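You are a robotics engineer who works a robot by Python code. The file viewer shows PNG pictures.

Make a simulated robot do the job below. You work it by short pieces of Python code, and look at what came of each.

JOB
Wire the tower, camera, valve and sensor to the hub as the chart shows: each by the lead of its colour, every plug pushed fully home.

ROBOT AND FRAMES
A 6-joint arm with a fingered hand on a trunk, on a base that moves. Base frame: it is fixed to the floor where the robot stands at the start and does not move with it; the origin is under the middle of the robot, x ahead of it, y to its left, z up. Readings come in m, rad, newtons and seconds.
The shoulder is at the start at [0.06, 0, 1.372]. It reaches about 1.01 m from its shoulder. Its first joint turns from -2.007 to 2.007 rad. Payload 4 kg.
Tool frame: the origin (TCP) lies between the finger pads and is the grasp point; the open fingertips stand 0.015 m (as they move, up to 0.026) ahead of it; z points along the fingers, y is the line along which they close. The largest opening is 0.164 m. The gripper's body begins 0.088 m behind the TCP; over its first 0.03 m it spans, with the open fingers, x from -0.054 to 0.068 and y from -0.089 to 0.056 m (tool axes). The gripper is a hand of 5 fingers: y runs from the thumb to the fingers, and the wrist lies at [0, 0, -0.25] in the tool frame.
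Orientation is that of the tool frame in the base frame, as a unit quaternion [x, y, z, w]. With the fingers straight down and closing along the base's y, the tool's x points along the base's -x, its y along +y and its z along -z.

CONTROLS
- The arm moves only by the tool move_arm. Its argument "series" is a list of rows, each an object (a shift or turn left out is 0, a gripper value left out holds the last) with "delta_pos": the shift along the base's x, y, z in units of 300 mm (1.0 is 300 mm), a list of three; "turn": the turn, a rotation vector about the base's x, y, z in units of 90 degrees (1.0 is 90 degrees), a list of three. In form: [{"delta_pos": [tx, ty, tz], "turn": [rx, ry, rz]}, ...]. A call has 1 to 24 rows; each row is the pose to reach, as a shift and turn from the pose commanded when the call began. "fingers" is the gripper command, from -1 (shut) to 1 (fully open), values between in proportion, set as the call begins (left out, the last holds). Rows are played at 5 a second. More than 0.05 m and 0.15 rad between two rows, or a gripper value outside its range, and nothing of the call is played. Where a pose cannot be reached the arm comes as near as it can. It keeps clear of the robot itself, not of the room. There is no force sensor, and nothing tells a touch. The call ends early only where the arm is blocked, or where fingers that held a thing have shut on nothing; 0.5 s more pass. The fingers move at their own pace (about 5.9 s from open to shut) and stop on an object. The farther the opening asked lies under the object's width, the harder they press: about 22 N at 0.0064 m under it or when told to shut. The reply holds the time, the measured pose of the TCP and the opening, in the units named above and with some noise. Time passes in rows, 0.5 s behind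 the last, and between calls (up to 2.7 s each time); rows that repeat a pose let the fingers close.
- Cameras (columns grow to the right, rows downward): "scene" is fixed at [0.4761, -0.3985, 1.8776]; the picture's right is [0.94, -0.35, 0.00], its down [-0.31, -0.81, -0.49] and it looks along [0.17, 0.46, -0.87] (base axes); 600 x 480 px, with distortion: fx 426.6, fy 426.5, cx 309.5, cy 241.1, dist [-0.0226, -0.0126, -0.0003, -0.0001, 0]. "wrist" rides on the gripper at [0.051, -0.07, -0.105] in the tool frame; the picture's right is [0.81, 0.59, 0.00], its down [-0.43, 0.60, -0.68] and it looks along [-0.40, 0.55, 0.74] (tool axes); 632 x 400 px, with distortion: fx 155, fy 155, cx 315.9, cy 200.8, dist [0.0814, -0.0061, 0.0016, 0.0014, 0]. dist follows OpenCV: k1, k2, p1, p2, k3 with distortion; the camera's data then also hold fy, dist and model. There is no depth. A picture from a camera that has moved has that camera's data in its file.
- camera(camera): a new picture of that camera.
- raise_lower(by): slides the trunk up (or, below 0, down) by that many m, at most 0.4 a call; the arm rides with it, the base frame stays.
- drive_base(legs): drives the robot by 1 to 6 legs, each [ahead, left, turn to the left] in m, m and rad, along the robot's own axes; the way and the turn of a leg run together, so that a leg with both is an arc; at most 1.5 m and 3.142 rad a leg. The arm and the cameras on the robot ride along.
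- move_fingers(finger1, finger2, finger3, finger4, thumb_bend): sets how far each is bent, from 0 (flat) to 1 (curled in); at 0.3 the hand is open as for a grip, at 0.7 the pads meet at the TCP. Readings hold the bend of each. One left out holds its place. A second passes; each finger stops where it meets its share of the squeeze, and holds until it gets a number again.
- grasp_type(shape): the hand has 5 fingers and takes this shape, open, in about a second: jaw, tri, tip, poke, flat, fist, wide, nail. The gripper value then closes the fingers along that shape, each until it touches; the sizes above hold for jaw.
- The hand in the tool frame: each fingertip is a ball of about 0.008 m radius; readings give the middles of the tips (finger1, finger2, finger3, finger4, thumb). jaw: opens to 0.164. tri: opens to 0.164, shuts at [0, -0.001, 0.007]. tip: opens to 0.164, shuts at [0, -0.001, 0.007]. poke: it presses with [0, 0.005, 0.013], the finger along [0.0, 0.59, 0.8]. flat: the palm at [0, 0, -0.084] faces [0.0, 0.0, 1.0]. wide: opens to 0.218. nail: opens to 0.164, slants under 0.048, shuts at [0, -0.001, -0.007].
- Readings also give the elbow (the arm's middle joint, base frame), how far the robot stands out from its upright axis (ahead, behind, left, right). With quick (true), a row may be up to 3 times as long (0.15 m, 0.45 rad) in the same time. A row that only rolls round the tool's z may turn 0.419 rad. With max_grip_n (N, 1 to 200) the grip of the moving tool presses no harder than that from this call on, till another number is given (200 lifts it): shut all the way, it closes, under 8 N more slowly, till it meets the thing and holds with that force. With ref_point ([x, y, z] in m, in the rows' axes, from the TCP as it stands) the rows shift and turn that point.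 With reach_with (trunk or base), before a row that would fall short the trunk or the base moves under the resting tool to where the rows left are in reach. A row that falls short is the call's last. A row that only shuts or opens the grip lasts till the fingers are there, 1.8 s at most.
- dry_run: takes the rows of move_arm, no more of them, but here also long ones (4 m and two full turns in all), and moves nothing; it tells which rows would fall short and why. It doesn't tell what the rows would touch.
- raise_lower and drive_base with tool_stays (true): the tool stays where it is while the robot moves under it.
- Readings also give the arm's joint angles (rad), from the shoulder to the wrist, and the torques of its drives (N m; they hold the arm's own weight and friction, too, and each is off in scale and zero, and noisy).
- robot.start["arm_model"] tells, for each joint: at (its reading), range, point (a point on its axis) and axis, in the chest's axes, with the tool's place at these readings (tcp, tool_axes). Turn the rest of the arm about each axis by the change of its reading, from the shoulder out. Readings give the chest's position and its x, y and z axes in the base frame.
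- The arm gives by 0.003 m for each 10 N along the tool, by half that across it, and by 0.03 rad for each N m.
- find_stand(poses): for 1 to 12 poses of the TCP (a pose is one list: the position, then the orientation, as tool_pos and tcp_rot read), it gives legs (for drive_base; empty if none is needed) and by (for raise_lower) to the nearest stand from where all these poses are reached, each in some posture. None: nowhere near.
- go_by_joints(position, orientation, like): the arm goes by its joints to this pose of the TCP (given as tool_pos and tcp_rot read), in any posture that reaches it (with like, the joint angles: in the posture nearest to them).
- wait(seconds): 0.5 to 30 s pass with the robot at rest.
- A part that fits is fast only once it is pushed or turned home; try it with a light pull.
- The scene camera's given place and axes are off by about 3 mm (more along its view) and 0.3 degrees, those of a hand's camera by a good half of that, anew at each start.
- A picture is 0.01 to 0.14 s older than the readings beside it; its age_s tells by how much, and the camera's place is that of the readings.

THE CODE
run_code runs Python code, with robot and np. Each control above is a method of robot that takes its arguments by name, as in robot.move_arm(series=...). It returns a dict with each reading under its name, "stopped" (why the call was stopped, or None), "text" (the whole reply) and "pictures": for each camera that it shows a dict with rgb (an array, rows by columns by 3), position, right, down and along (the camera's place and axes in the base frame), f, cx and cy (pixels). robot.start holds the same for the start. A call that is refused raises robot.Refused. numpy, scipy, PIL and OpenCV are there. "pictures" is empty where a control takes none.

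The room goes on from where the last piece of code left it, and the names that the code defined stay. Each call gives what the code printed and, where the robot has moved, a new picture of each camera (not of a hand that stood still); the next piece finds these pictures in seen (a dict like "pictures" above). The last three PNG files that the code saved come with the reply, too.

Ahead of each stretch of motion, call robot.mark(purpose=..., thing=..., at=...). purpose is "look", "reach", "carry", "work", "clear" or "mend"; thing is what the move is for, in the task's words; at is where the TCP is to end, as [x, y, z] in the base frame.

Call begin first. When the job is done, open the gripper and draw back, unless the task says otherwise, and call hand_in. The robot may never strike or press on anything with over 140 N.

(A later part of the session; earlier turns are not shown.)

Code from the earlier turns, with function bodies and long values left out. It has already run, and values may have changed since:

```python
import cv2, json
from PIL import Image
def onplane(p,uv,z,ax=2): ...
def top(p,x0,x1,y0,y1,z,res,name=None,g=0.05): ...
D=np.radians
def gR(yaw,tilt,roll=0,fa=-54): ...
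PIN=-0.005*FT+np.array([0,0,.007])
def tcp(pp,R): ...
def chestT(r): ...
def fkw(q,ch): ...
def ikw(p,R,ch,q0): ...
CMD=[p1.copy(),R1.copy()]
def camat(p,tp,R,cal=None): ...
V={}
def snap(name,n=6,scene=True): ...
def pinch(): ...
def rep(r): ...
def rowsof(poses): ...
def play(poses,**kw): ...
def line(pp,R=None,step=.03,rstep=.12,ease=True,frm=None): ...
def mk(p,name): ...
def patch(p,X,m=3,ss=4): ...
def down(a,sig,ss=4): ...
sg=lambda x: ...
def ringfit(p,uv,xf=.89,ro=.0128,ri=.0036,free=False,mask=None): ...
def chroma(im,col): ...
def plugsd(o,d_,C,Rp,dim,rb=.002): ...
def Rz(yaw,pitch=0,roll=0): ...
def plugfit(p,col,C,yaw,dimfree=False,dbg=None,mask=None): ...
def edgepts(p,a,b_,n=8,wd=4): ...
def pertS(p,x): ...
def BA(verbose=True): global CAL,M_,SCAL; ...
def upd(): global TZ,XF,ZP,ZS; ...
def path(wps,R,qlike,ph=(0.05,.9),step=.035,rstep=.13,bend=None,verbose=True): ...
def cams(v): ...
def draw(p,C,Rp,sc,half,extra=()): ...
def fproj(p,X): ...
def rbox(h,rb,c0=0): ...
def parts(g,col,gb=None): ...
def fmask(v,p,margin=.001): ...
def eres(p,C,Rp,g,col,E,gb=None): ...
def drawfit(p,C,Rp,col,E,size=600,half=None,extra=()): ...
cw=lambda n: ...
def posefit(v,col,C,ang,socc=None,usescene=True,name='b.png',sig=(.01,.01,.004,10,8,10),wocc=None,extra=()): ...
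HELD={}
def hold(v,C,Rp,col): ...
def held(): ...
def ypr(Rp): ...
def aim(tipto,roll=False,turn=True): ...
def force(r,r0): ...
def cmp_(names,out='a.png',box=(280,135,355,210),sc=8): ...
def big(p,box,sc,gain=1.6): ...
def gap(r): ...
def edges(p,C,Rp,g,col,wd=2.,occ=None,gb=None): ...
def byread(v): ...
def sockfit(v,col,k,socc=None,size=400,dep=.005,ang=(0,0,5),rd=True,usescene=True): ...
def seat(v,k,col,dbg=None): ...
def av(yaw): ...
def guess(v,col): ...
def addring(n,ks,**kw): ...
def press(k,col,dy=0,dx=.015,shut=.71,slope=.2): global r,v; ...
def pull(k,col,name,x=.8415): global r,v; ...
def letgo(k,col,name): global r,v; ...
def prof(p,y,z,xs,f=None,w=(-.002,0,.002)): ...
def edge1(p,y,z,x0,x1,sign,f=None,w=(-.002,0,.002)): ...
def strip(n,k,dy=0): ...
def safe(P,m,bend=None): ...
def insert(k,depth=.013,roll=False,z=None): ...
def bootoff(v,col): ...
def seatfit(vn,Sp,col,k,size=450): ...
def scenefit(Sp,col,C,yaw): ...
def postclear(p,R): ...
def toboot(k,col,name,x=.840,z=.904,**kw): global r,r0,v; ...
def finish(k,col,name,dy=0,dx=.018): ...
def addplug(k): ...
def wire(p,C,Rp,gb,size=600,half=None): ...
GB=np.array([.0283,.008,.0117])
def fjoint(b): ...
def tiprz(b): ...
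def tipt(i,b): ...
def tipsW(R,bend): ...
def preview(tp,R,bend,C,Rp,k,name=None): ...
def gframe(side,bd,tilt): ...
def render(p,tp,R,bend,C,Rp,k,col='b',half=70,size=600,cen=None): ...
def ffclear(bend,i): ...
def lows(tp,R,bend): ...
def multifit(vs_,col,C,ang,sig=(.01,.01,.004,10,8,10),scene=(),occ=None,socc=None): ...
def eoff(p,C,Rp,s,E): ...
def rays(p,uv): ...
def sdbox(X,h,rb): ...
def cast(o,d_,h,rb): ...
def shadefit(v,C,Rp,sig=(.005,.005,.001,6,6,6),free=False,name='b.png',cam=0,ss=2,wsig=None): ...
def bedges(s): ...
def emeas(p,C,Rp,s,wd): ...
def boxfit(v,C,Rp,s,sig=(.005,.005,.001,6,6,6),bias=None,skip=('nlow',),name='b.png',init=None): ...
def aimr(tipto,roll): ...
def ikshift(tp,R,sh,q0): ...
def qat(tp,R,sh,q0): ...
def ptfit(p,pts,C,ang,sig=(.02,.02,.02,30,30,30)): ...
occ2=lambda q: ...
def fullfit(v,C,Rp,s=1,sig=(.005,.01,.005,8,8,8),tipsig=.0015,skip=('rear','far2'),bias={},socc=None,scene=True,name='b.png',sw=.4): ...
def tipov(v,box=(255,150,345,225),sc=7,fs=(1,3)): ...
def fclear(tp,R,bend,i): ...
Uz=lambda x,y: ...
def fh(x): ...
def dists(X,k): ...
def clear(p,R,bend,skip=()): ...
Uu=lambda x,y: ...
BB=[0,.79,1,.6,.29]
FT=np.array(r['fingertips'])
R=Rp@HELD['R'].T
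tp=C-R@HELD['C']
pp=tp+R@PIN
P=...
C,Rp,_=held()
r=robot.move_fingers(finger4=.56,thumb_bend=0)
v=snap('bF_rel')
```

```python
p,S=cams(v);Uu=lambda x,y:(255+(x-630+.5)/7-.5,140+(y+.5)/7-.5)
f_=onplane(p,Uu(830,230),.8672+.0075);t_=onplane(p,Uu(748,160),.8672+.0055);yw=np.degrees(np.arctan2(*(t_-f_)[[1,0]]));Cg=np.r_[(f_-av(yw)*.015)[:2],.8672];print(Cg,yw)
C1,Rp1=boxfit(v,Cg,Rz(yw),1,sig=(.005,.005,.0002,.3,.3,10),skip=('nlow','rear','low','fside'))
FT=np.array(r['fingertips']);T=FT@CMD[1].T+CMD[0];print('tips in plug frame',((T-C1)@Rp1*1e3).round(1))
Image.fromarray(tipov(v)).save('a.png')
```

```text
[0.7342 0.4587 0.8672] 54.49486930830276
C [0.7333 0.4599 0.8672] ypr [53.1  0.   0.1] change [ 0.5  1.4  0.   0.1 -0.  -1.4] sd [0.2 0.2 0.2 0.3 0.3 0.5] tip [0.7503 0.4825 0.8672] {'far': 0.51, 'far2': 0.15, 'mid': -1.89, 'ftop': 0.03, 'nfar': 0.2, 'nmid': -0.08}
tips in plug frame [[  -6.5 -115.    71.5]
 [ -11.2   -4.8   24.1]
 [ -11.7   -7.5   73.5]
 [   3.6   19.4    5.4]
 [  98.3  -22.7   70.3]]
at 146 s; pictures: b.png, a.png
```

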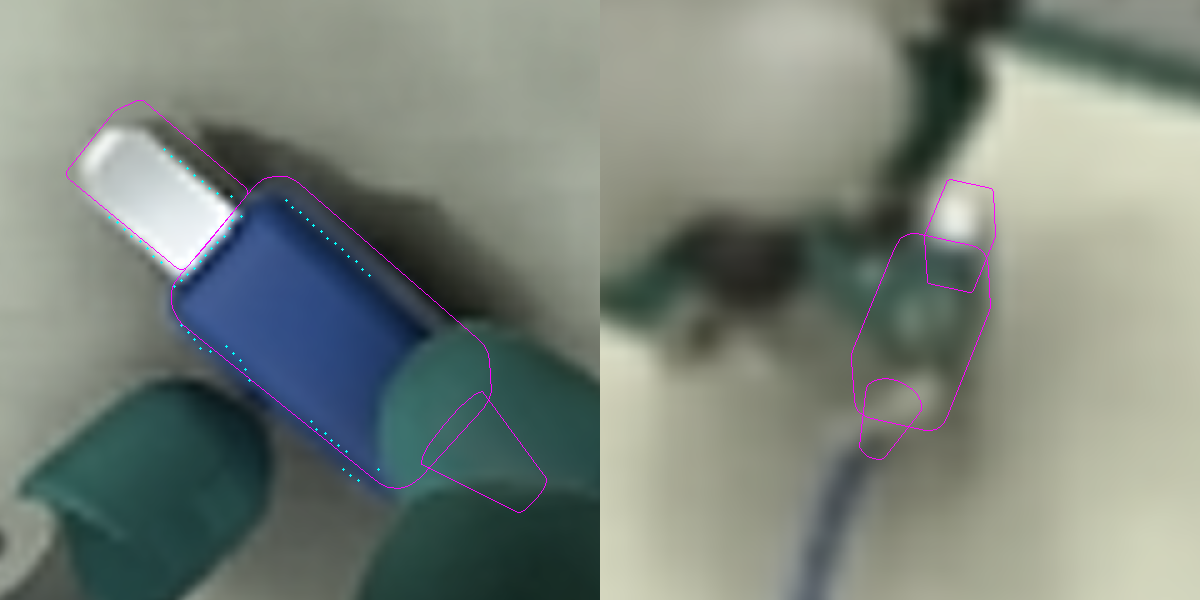

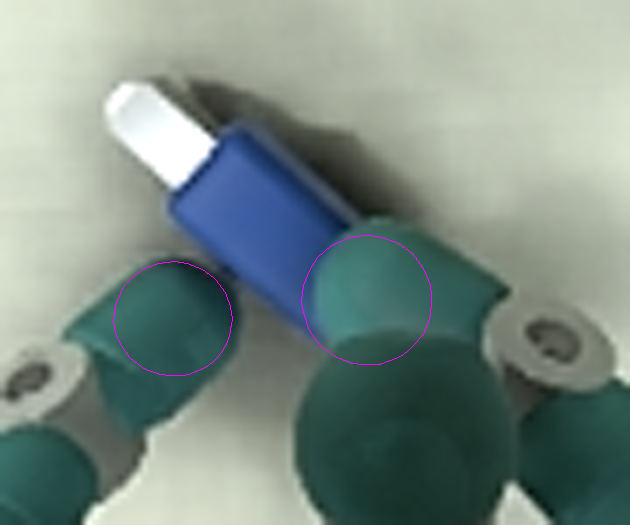

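```python
Rq=Rz(51);cur=np.array([.0036,.0185,.0054]);P=[(CMD[0]+Rq@(np.array([-.002,.0172,.0044])-cur),CMD[1])]
for th in D(np.arange(0,73,8)):
    P.append((CMD[0]+Rq@(np.array([-.003,-.008+.0233*np.cos(th)-.0126*np.sin(th),-.008+.0233*np.sin(th)+.0126*np.cos(th)])-cur),CMD[1]))
robot.mark(purpose='work',thing='roll the blue plug onto its wide face',at=P[-1][0].tolist())
r=play(safe(P,.01))
v=snap('bF_tip');Image.fromarray(np.hstack([big(V['bF_rel'],(255,140,345,225),7,1.5),big(v,(255,140,345,225),7,1.5)])).save('a.png')
```

```text
clearance (0.0429, 'camera', 'f1_17')
t 148.3 stop None pinch [0.7508 0.4178 0.8932] err mm [-0.2 -0.2 -0.3] deg [ 0.12  0.   -0.24] q [-0.53  0.84  1.81  2.18 -0.26  0.71] tq [ -0.3  -22.37  -7.37  -0.13   0.12   0.01] bend [0.06, 0.77, 1.0, 0.56, 0.12] chest z 1.2624
at 148 s; pictures: scene, wrist, a.png
```

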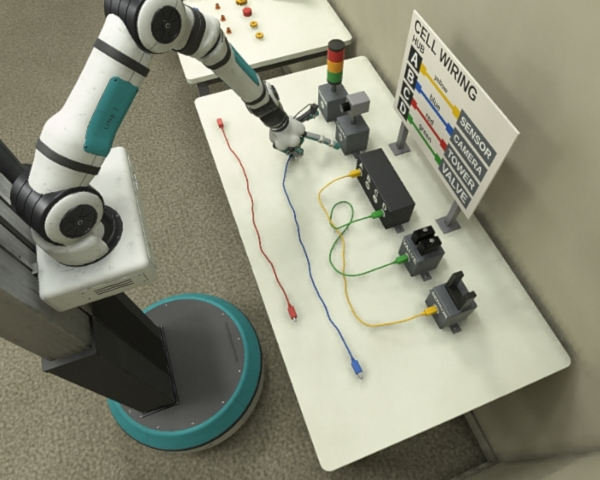

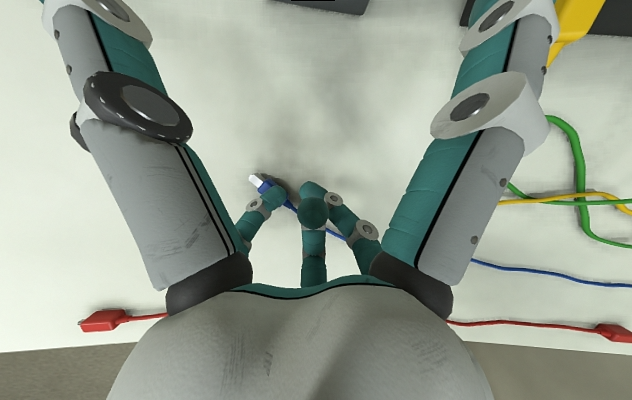

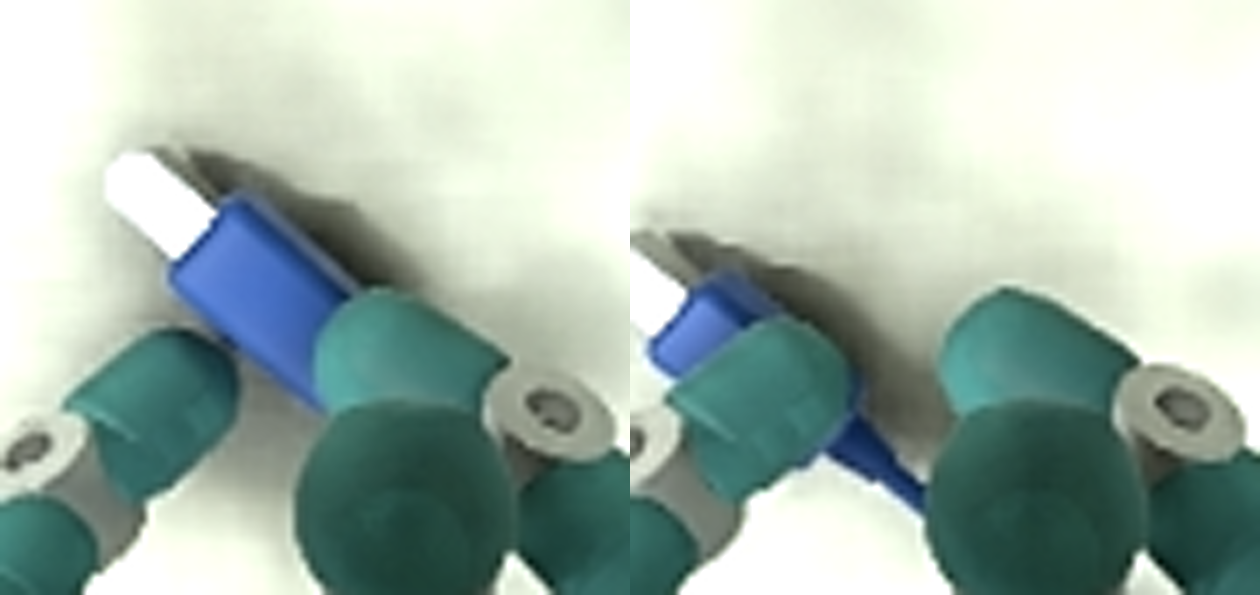

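```python
Image.fromarray(big(v,(235,160,315,230),11,1.3)).save('a.png')
p,S=cams(v);f_=onplane(p,Uu(668,312),.8672+.0075);Cg=np.r_[(f_-av(51)*.015)[:2],.8672]
C2,Rp2=boxfit(v,Cg,Rz(51),1,sig=(.005,.005,.0002,.3,.3,10),skip=('nlow','rear','far2','far','mid'))
b_=onplane(p,Uu(880,470),.8672);print('yaw by boot',np.degrees(np.arctan2(*(f_-b_)[[1,0]])),'slid',((C2-C1)@Rq*1e3).round(1),((Cg-np.array([.7342,.4587,.8672]))@Rq*1e3).round(1))
FT=np.array(r['fingertips']);T=FT@CMD[1].T+CMD[0];print('tips in plug frame',((T-C2)@Rp2*1e3).round(1))
```

```text
C [0.7452 0.4571 0.8672] ypr [75.1  0.1  0. ] change [ 3.4 -7.2 -0.   0.  -0.1 24.1] sd [0.3 0.4 0.2 0.3 0.3 1.4] tip [0.7524 0.4844 0.8672] {'low': 0.26, 'ftop': 1.32, 'fside': -1.79, 'nfar': 0.63, 'nmid': -0.32}
yaw by boot 49.85161776536063 slid [  5.3 -11.   -0. ] [ 2.2 -2.3  0. ]
tips in plug frame [[ -68.2 -117.8   84.2]
 [ -30.3  -14.2   36.6]
 [ -32.7  -16.3   86.3]
 [  -6.3    2.2   20.9]
 [  66.4  -71.7   85.5]]
at 148 s; pictures: a.png, b.png
```

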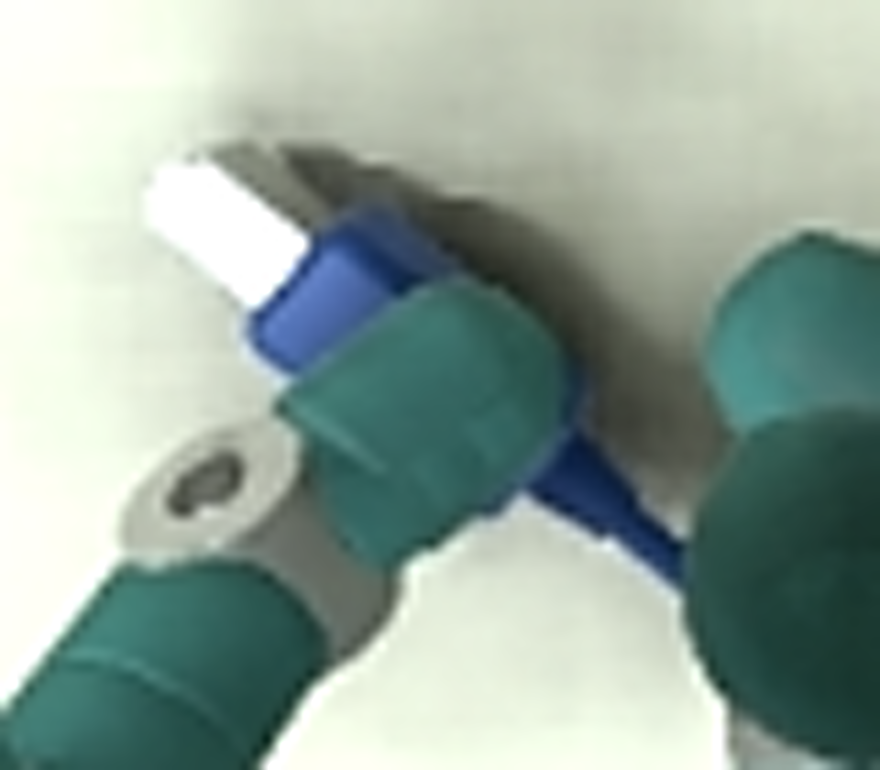

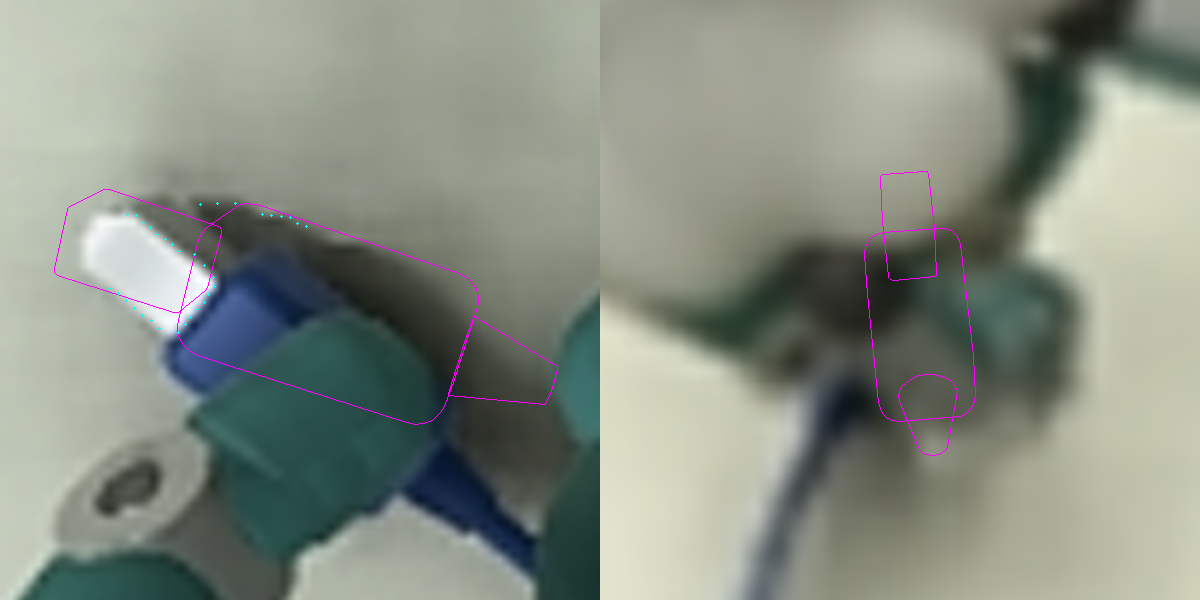

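```python
Uq=lambda x,y:(235+(x+.5)/11-.5,160+(y+.5)/11-.5)
pts=[([.0151,.004,.0058],Uq(256,307)),([.0151,-.004,.0058],Uq(309,240)),([.0255,.004,.0058],Uq(150,222)),([.0255,-.004,.0058],Uq(202,160))]
C2,Rp2=ptfit(p,pts,Cg,[50,0,0],sig=(.01,.01,.0001,1,.1,.1));Rq=Rz(50)
Image.fromarray(drawfit(p,C2,Rp2,'b',[])).save('b.png')
cur=(T[3]-C2)@Rq;print(cur);r0=r
P=[(CMD[0]+Rq@(np.array(q_)-cur),CMD[1]) for q_ in([-.002,-.0045,.019],[-.001,-.004,.016],[-.001,-.004,.0135])]
robot.mark(purpose='work',thing='roll the blue plug onto its wide face',at=(P[-1][0]-Rq[:,1]*.022).tolist())
r=play(safe(P,.01));print('F',force(r,r0),r['fingertips'][3],r0['fingertips'][3])
v=snap('bF_prs',scene=False);Image.fromarray(np.hstack([big(V['bF_tip'],(235,150,325,235),7,1.3),big(v,(235,150,325,235),7,1.3)])).save('a.png')
```

```text
[ 0.7366  0.4598  0.8672 50.3781  0.0021 -0.    ] [-1.1 -0.9 -0.8  0.2  0.7  0.3  1.2  0.3]
[-0.0033 -0.009   0.0209]
clearance (0.0421, 'camera', 'f1_17')
t 149.4 stop None pinch [0.7485 0.4227 0.8857] err mm [-1.2  0.7  2.7] deg [ 0.38  0.13 -0.03] q [-0.54  0.85  1.8   2.16 -0.26  0.74] tq [  0.76 -19.99  -5.86  -0.13  -0.08  -0.03] bend [0.06, 0.77, 1.0, 0.57, 0.11] chest z 1.2625
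F [ 1.1843 -0.9679 -4.7656] [-0.0336, -0.0106, 0.0065] [-0.0351, -0.0107, 0.0074]
at 149 s; pictures: scene, wrist, b.png, a.png
```

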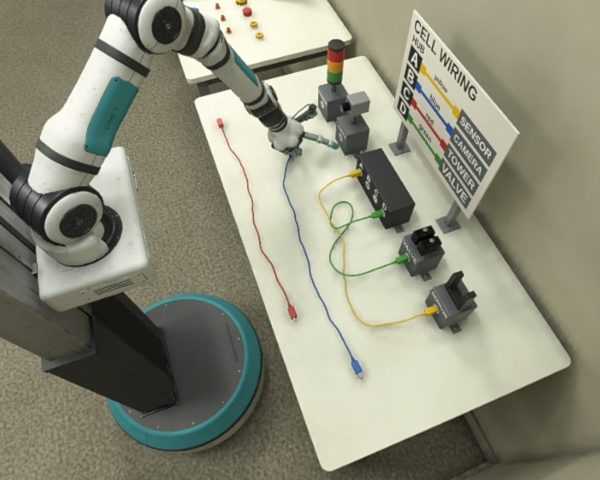

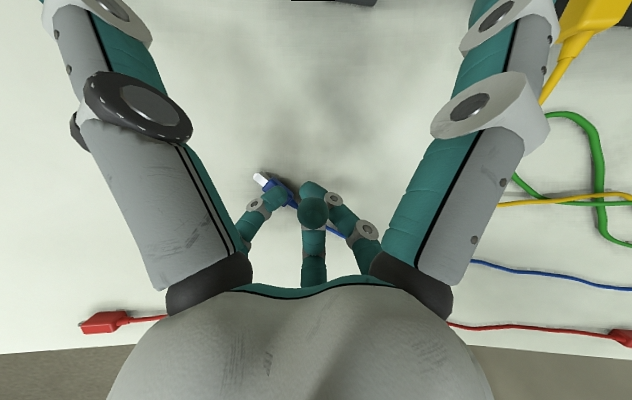

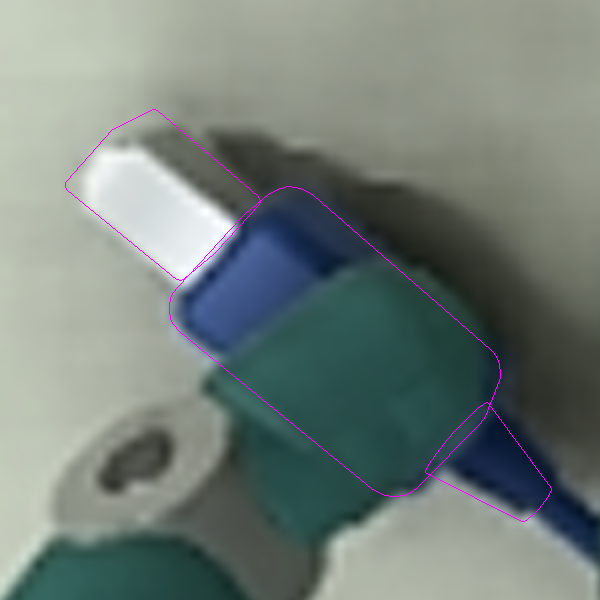

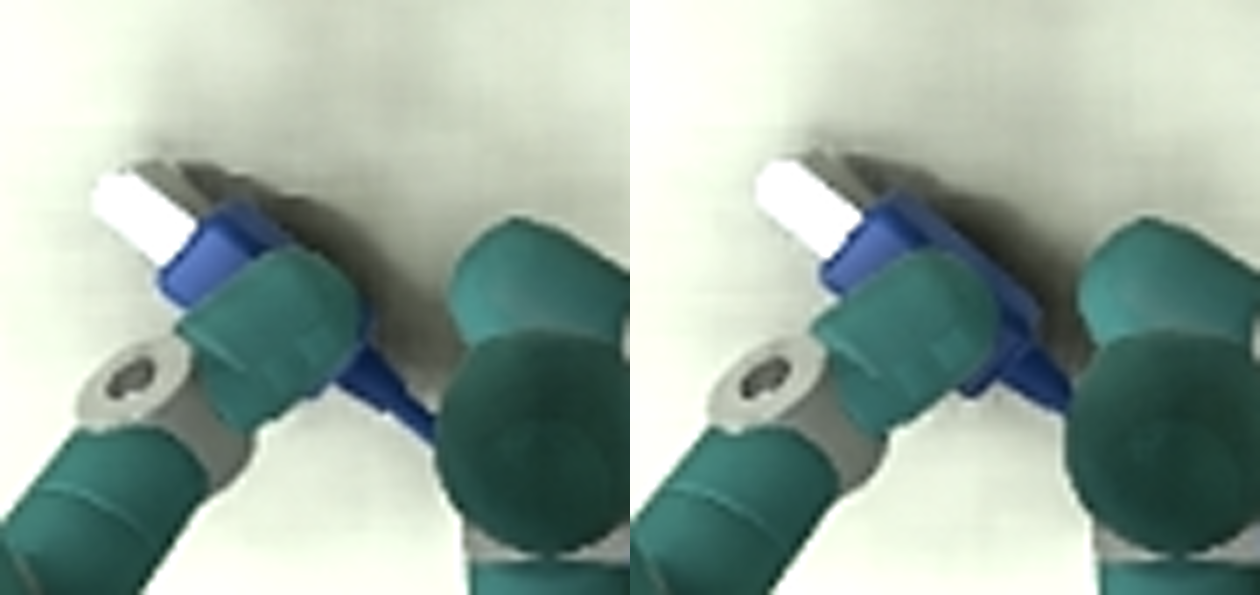

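```python
P=[(CMD[0]-Rq[:,1]*d_+[0,0,np.interp(d_,[0,.008,.02,.028],[0,.001,.0007,.0007])],CMD[1]) for d_ in np.arange(1,9)*.0035]
r=play(safe(P,.01));print('F',force(r,r0),r['fingertips'][3])
v=snap('bF_roll');Image.fromarray(np.hstack([big(V['bF_prs'],(225,150,315,235),7,1.3),big(v,(225,150,315,235),7,1.3)])).save('a.png')
```

```text
clearance (0.0296, 'hub', 'f1_17')
t 151.5 stop None pinch [0.7699 0.4047 0.8864] err mm [ 0.5 -0.6  1.6] deg [0.07 0.01 0.01] q [-0.49  0.87  1.76  2.23 -0.25  0.62] tq [ -0.05 -22.75  -7.74  -0.05   0.14  -0.04] bend [0.06, 0.77, 1.0, 0.56, 0.11] chest z 1.2624
F [ 0.3016 -0.0456  0.4265] [-0.0351, -0.0122, 0.0065]
at 152 s; pictures: scene, wrist, a.png
```

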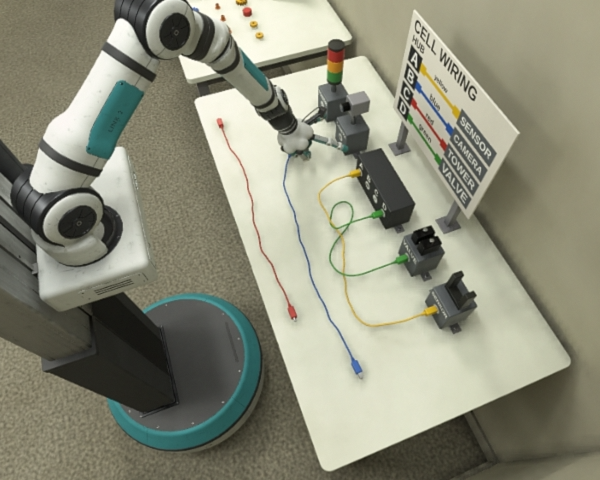

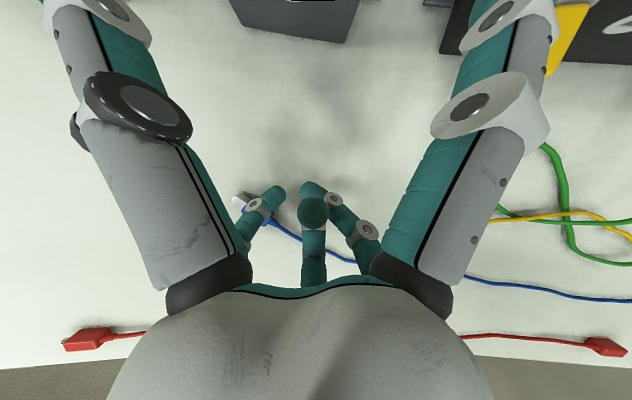

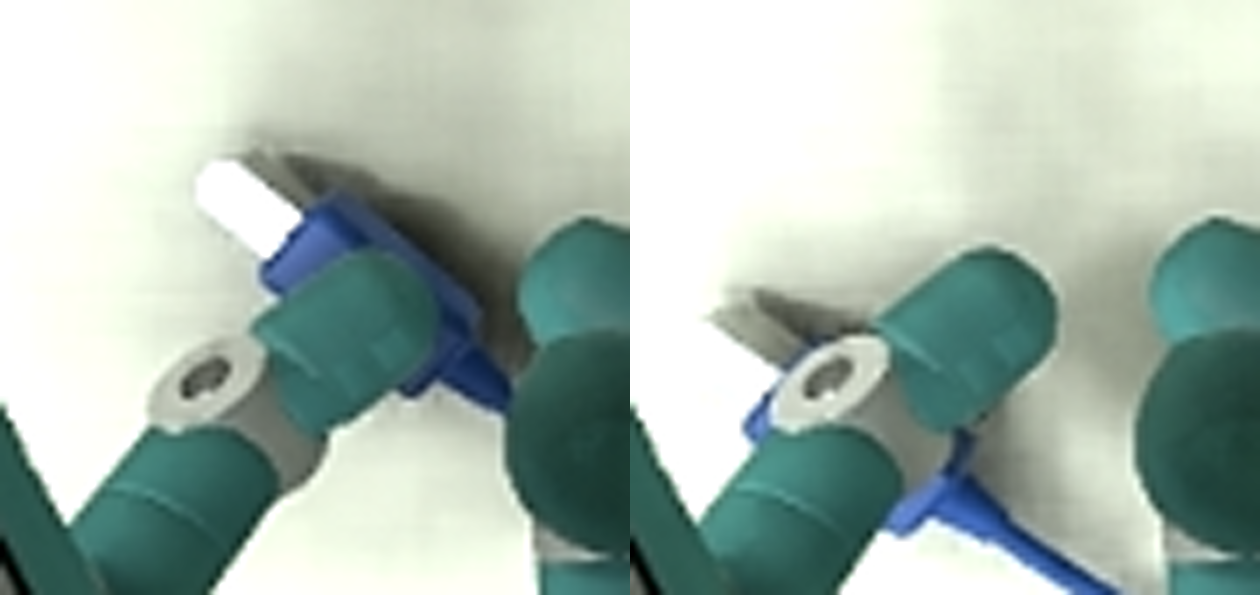

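```python
p,S=cams(v)
Image.fromarray(np.hstack([big(V['bF_prs'],(245,162,295,212),12,1.),big(v,(225,182,275,232),12,1.)])).save('a.png')
b_=onplane(p,(225+(985-630)/7,150+522/7),.8672);print(b_,b_+av(52)*.024)
Cg=b_+av(52)*.024
Image.fromarray(np.hstack([wire(p,Cg,Rz(52,0,ro),GB,half=26) for ro in(0,90)])).save('b.png')
```

```text
[0.7202 0.4418 0.8672] [0.735  0.4608 0.8672]
at 152 s; pictures: a.png, b.png
```

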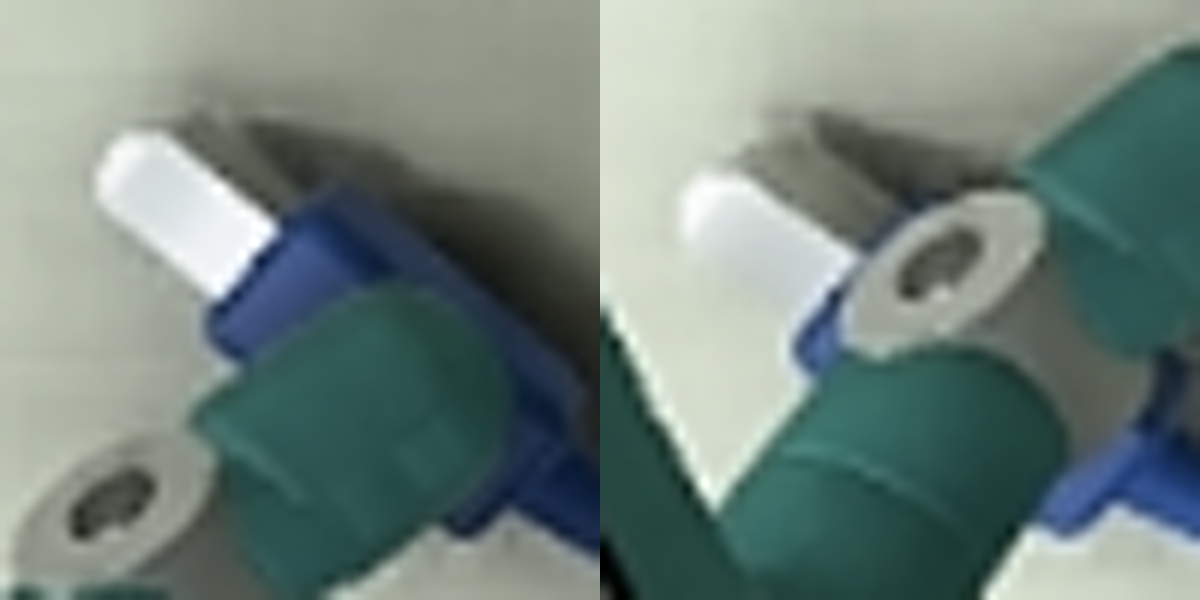

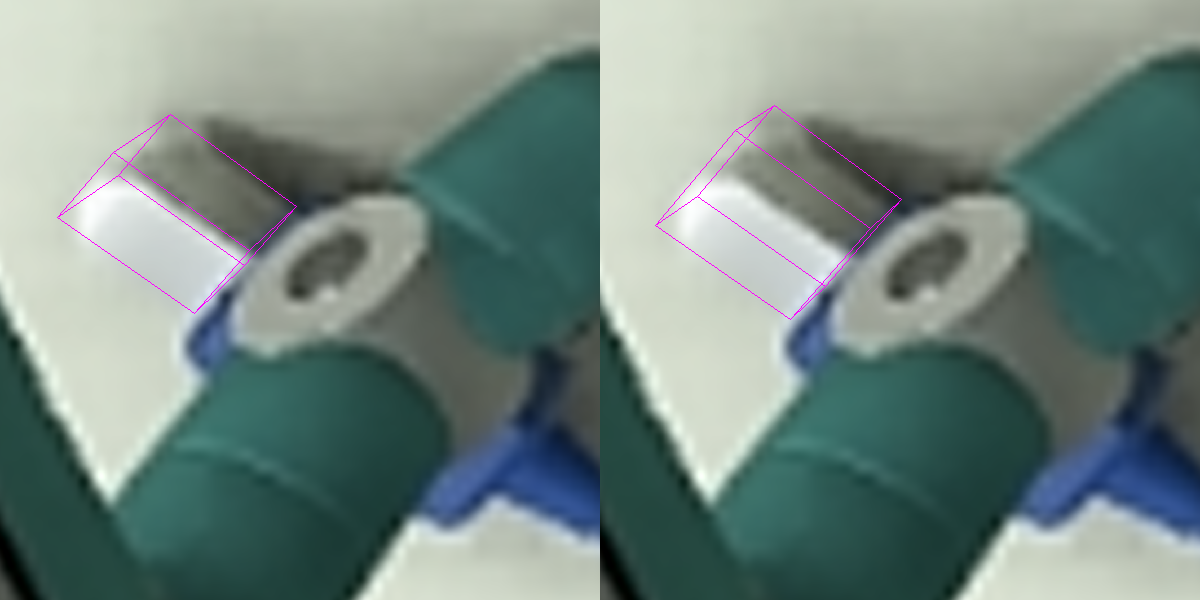

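```python
ns=['bF_h2','bF_up4','bF2_up2','cam_pre','bF_set','bF_rel','bF_tip','bF_roll'];ims=[]
for n in ns:
    S_=cams(V[n])[1];im=S_['rgb'];cr=im[...,2]-im[...,0];m=cv2.morphologyEx((cr>40).astype(np.uint8),cv2.MORPH_OPEN,np.ones((4,4),np.uint8));m[:340]=0;ys,xs=np.nonzero(m);X=onplane(S_,(xs.mean(),ys.mean()),ZP);print(n,X)
    ims.append(top(S_,X[0]-.02,X[0]+.02,X[1]-.04,X[1]+.035,ZP,.000125,g=0))
Image.fromarray(np.vstack([np.hstack(ims[i:i+2]) for i in(0,2,4,6)])).save('a.png')
Image.fromarray(np.vstack([top(cams(V[n])[1],.58,.86,-.3,.55,ZP,.0007) for n in('cam_pre','bF_set','bF_roll')])).save('b.png')
```

```text
bF_h2 [ 0.3021 -0.1847  0.8664]
bF_up4 [ 0.3014 -0.1843  0.8664]
bF2_up2 [ 0.3013 -0.1839  0.8664]
cam_pre [ 0.2985 -0.1802  0.8664]
bF_set [ 0.2996 -0.1806  0.8664]
bF_rel [ 0.2991 -0.1805  0.8664]
bF_tip [ 0.2991 -0.1804  0.8664]
bF_roll [ 0.299  -0.1805  0.8664]
at 152 s; pictures: a.png, b.png
```

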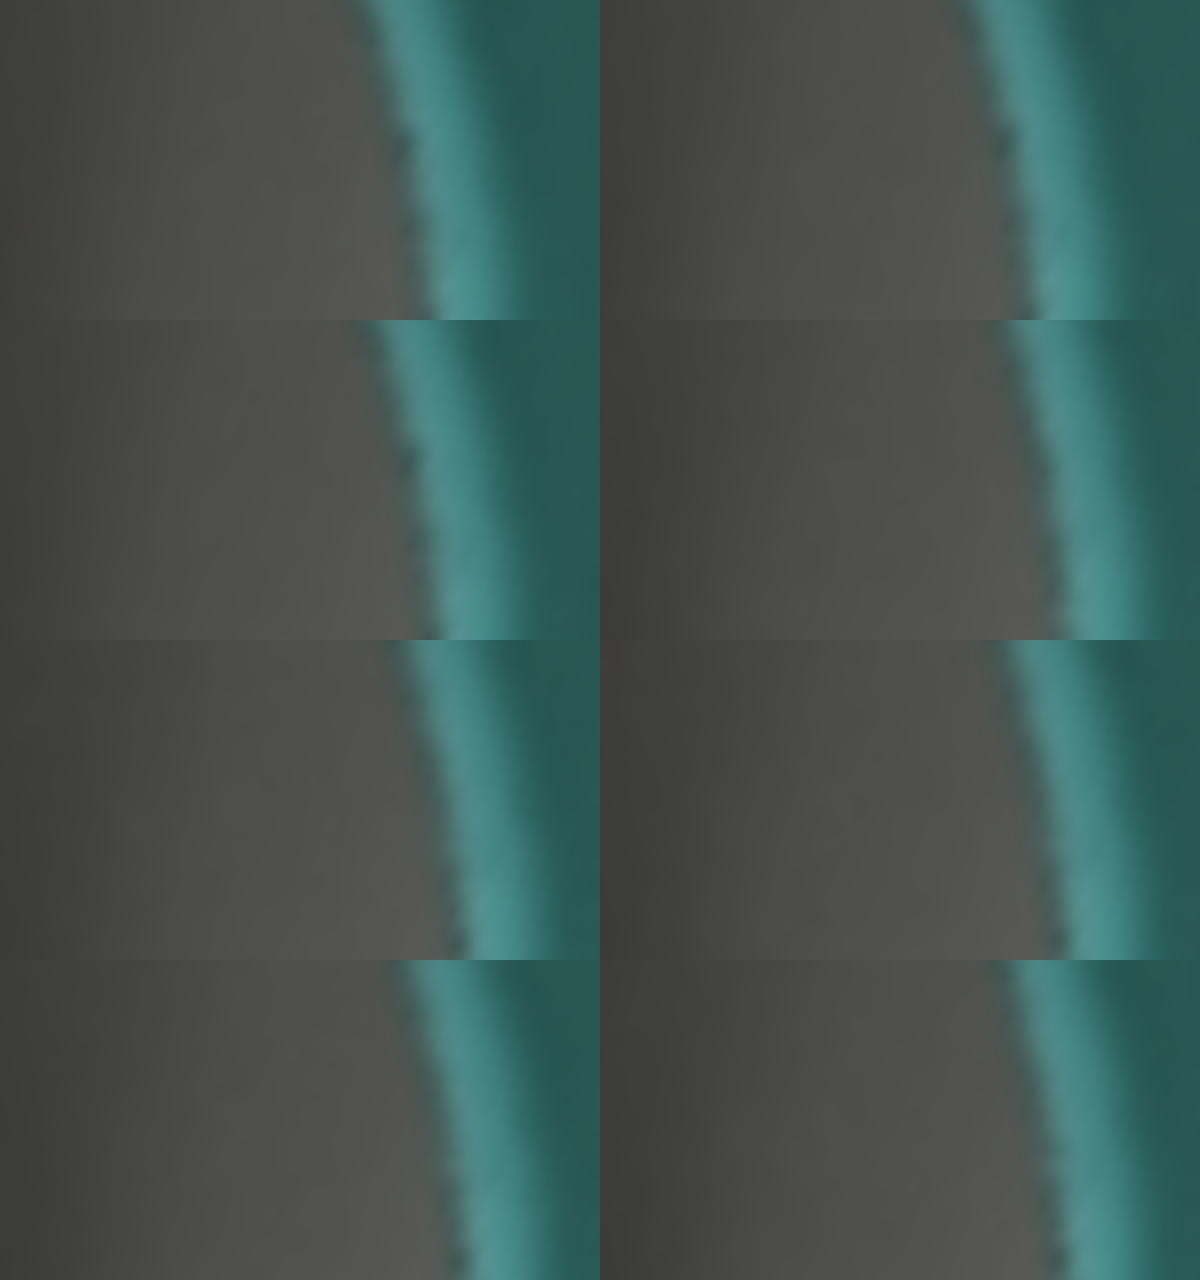

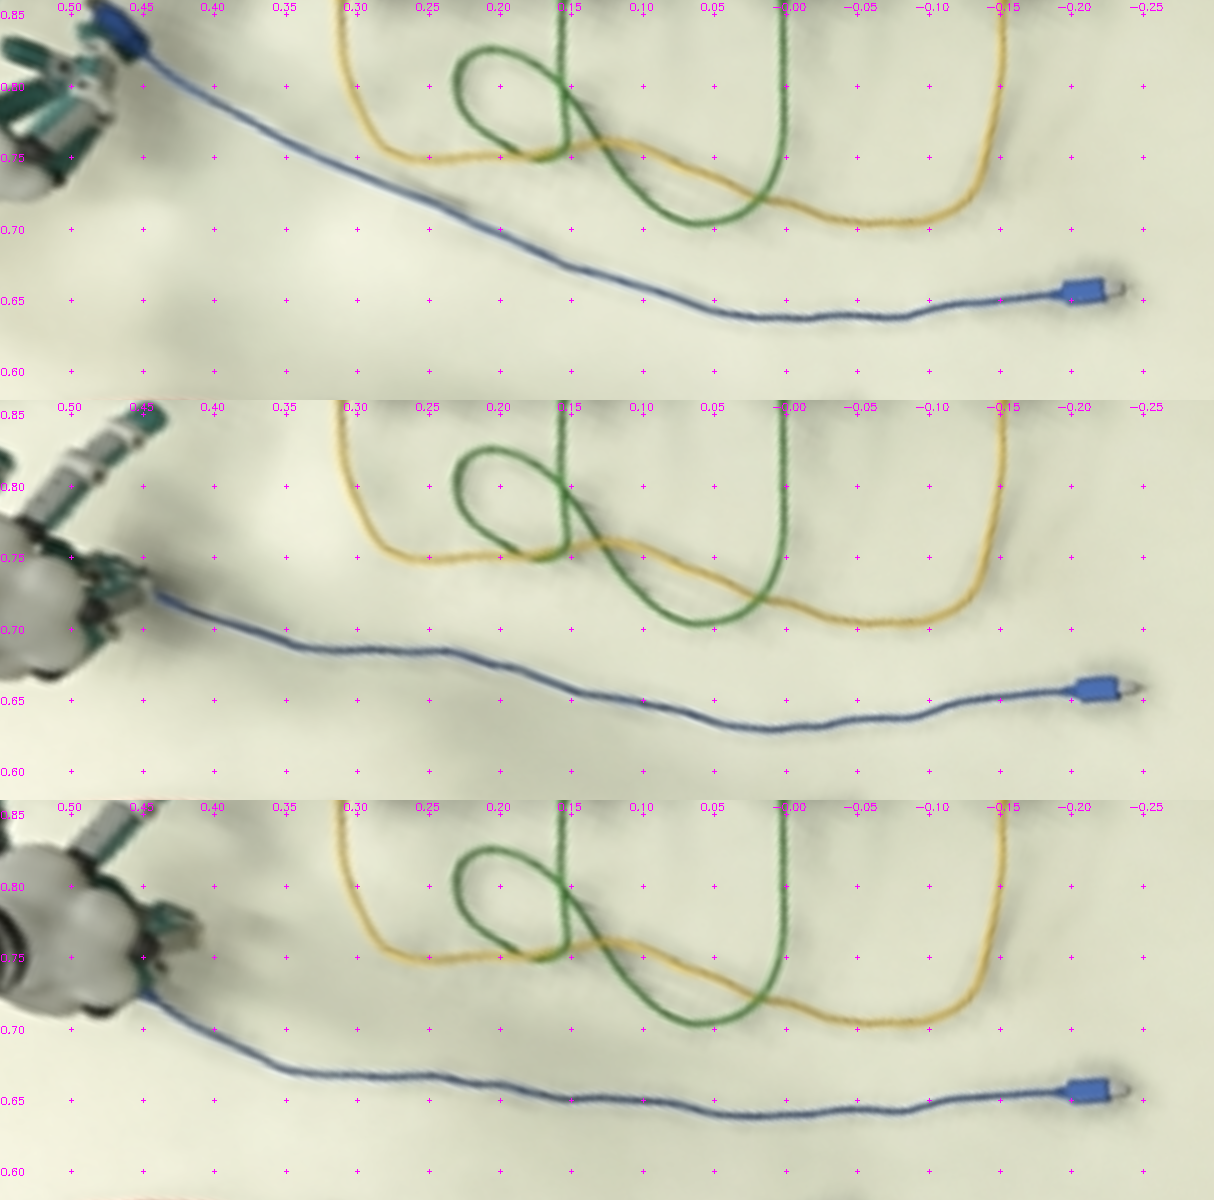

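```python
yw=52;R=gR(yw,45);pp=np.r_[Cg[:2],0]-av(yw)*.016+[0,0,.893];BB=[0,.6,1,.6,0]
robot.mark(purpose='mend',thing='roll the blue plug onto its wide face',at=tcp(np.r_[Cg[:2],.871],R).tolist())
P=path([[.755,.42,.899],pp],R,[-.45,.9,0,1.9,2.2,.1,.2],ph=(.1,.95),bend=BB,step=.02);safe(P,.01,BB)
print(qat(tcp(pp,R),R,[0,0,0],[-.45,.9,0,1.9,-1,-.1,3]))
```

```text
[0.765 0.41  0.894] yaw 8 pitch -22 [-0.49  0.85  1.79  2.24 -0.21  0.57] (0.0327, 'camera', 'f1_17') 0.0248
[0.76  0.415 0.897] yaw 15 pitch -21 [-0.47  0.82  1.83  2.26 -0.11  0.45] (0.0245, 'camera', 'f1_17') 0.0293
[0.756 0.419 0.899] yaw 21 pitch -19 [-0.44  0.81  1.87  2.28 -0.    0.32] (0.0203, 'camera', 'f1_17') 0.0299
[0.752 0.422 0.899] yaw 28 pitch -16 [-0.42  0.81  1.91  2.3   0.1   0.2 ] (0.0222, 'camera', 'f1_17') 0.0292
[0.748 0.427 0.899] yaw 34 pitch -13 [-0.39  0.81  1.94  2.32  0.21  0.07] (0.0275, 'camera', 'f1_17') 0.0286
[0.744 0.431 0.899] yaw 39 pitch -10 [-0.37  0.82  1.97  2.34  0.32 -0.07] (0.0352, 'camera', 'f1_17') 0.0282
[0.739 0.436 0.898] yaw 44 pitch -6 [-0.36  0.83  1.99  2.36  0.43 -0.2 ] (0.0454, 'camera', 'f1_17') 0.0276
[0.732 0.441 0.896] yaw 49 pitch -2 [-0.35  0.85  2.01  2.38  0.53 -0.32] (0.053, 'lens', 'f1_17') 0.0266
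[0.725 0.448 0.893] yaw 52 pitch 0 [-0.35  0.87  2.02  2.39  0.59 -0.39] (0.0638, 'lens', 'f1_17') 0.0239
9 rows; end [-0.35  0.87  2.02  2.39  0.59 -0.39] min clear (0.0203, 'camera', 'f1_17') (0.0239, 'table', 'f2_17')
clearance (0.0203, 'camera', 'f1_17')
[-0.35, 0.87, 2.02, -0.75, -0.59, 2.75]
at 152 s; pictures: none, as the robot has not moved
```

```python
r=robot.move_fingers(finger2=.6,finger4=.6);rep(r)
r=play(P);print(r['fingertips'])
v=snap('bF3_h');C1,a1=multifit([v],'b',Cg,[52,0,0],sig=(.01,.01,.0002,10,.3,.3))
```

```text
t 152.8 stop None pinch [0.7699 0.4047 0.8864] err mm [ 0.4 -0.6  1.5] deg [0.07 0.01 0.01] q [-0.49  0.87  1.76  2.23 -0.25  0.62] tq [ -0.07 -23.22  -7.53  -0.11   0.2   -0.02] bend [0.06, 0.67, 1.0, 0.6, 0.11] chest z 1.2624
t 155.0 stop None pinch [0.7251 0.4481 0.893 ] err mm [-1.  -1.2 -1. ] deg [-0.11 -0.07 -0.41] q [-0.35  0.86  2.03  2.41  0.59 -0.4 ] tq [  0.09 -21.41  -5.55   0.07   1.13   0.01] bend [0.06, 0.6, 1.0, 0.6, 0.11] chest z 1.2624
[[0.1108, -0.0364, -0.0099], [0.0161, 0.0226, 0.0072], [0.0121, -0.0164, -0.0478], [-0.0271, -0.0088, 0.0071], [-0.0002, -0.1251, -0.0174]]
C [0.7364 0.4617 0.867 ] ypr [52.5  0.1 -0.1] sd [0.1 0.1 0.3 0.2 0.3 0.3]
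at 155 s; pictures: scene, wrist, b.png
```

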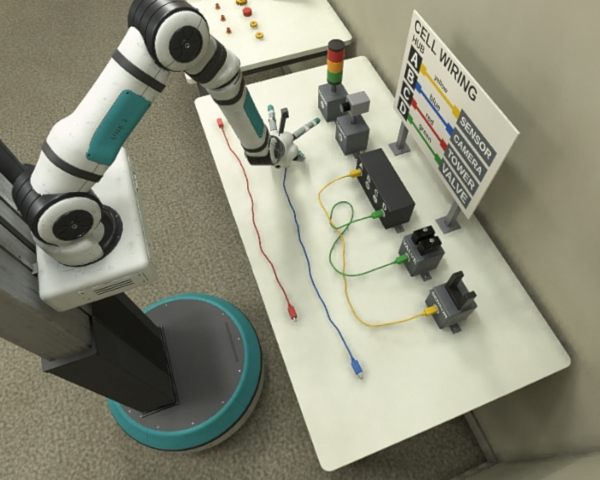

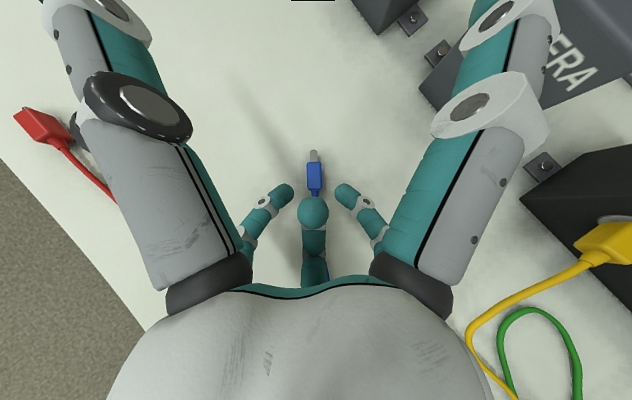

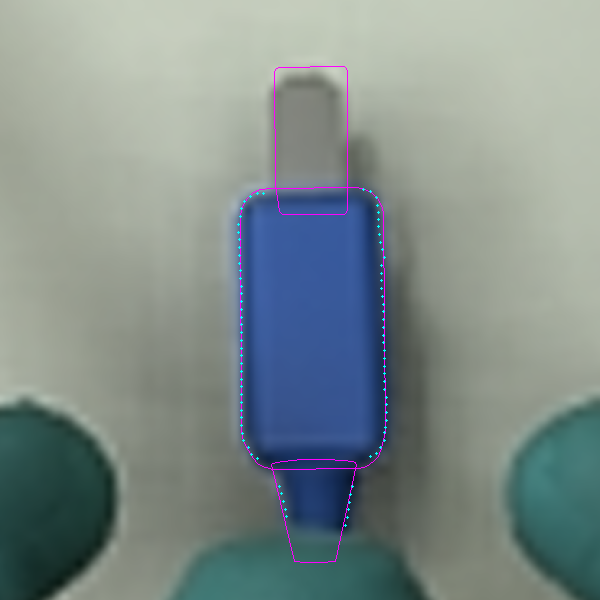

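```python
yw=52.5;Rq=Rz(yw);R=gR(yw,45);F4=np.array(r['fingertips'][3]);O=np.r_[C1[:2],.859]
def ballpose(y,z,x=-.003): return (O+Rq@[x,y,z]-R@F4,R)
def arc(t):
    t=D(t);h=.0085-.004*t;return -.005-.003*t+.0203*np.cos(t)-h*np.sin(t),.003+.0203*np.sin(t)+h*np.cos(t)+.0015*(t/1.57)**2
r0=r
P=[ballpose(.024,.026,-.010),ballpose(.022,.019,-.005),ballpose(.020,.014),ballpose(.018,.0118),ballpose(.0155,.0115),ballpose(.0145,.012)]+[ballpose(*arc(t)) for t in(8,14,20,26,32,38)]
r=play(safe(P,.01));print(r['fingertips'][3])
v=snap('bF3_t1',scene=False);Image.fromarray(np.hstack([big(V['bF3_h'],(270,140,355,225),7,1.3),big(v,(270,140,355,225),7,1.3)])).save('a.png')
```

```text
clearance (0.0365, 'camera', 'f1_17')
t 157.8 stop None pinch [0.7534 0.4482 0.8821] err mm [ 0.4 -0.3  1.1] deg [-0.18  0.   -0.03] q [-0.33  0.92  1.93  2.31  0.56 -0.32] tq [ -0.09 -21.73  -6.05   0.15   0.98   0.03] bend [0.06, 0.6, 1.0, 0.6, 0.11] chest z 1.2607
[-0.0271, -0.0088, 0.0071]
at 158 s; pictures: scene, wrist, a.png
```

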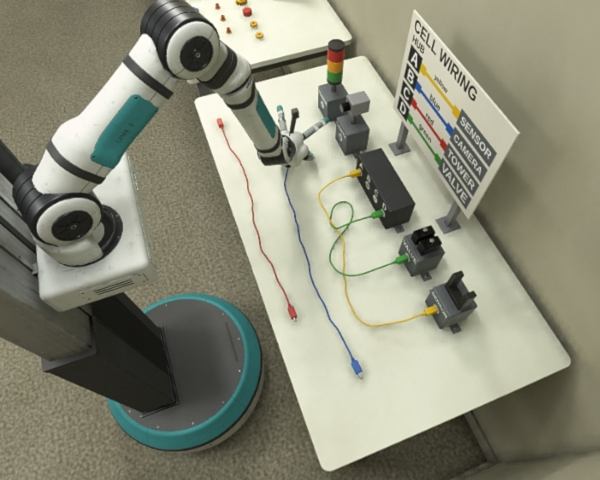

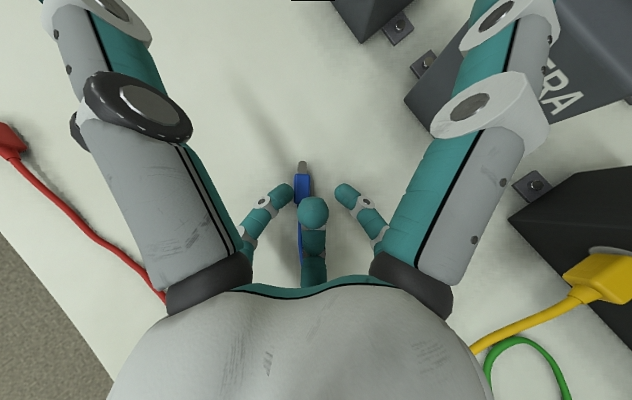

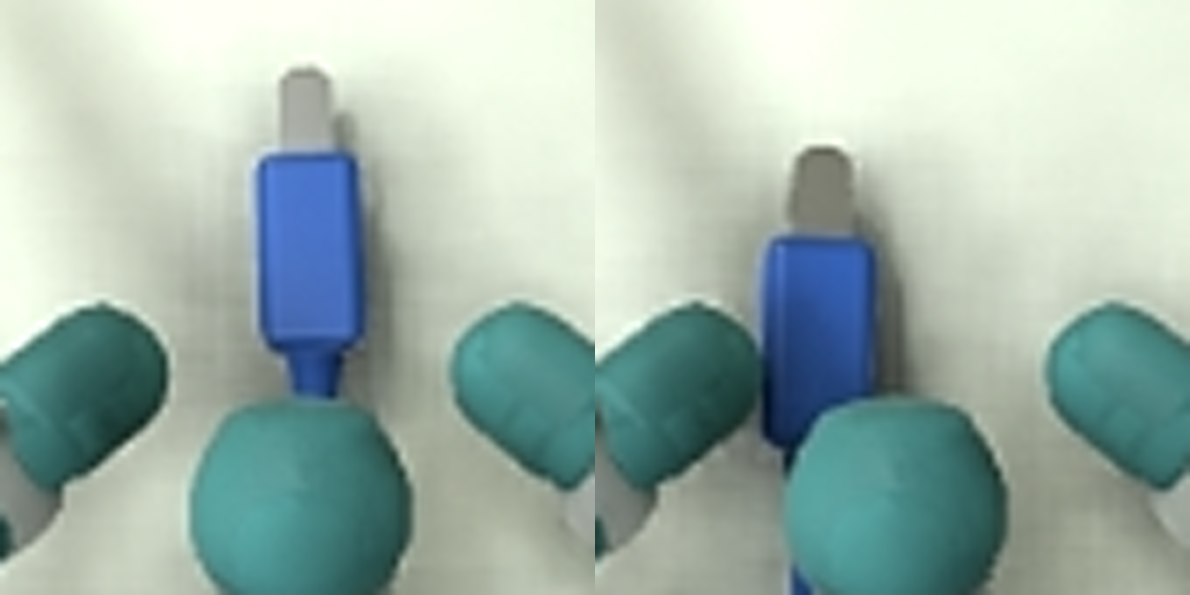

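```python
p=cams(v)[0];Image.fromarray(big(v,(282,155,322,210),16,1.3)).save('a.png')
T=F4@CMD[1].T+CMD[0]
for ro in(8,14,20):
    zc=.859+.003+.005*(np.cos(D(ro))+np.sin(D(ro)));f_=onplane(p,(270+(820-595)/7-.4,140+237/7-.4),zc);C_,a_=multifit([v],'b',f_-av(yw)*.015,[yw,0,ro],sig=(.01,.01,.0002,10,.3,.3));print(((C_-O)@Rq*1e3).round(1),'ball in plug frame',((T-C_)@Rz(*a_)*1e3).round(1))
print((T-O)@Rq)
```

```text
C [0.7448 0.4572 0.8675] ypr [52.5  0.   8. ] sd [0.1 0.2 0.3 0.5 0.3 0.3]
[ 1.6 -9.4  8.5] ball in plug frame [-4.6 16.3  9.7]
C [0.7446 0.4573 0.8676] ypr [52.5  0.1 12.4] sd [0.1 0.2 0.6 0.4 0.3 1.3]
[ 1.5 -9.2  8.6] ball in plug frame [-4.5 16.8  8.3]
C [0.7452 0.4577 0.8683] ypr [52.5 -0.  19.6] sd [0.2 0.2 0.2 0.7 0.3 0.7]
[ 2.2 -9.5  9.3] ball in plug frame [-5.2 17.7  5.5]
[-0.003   0.0054  0.0204]
at 158 s; pictures: a.png, b.png
```

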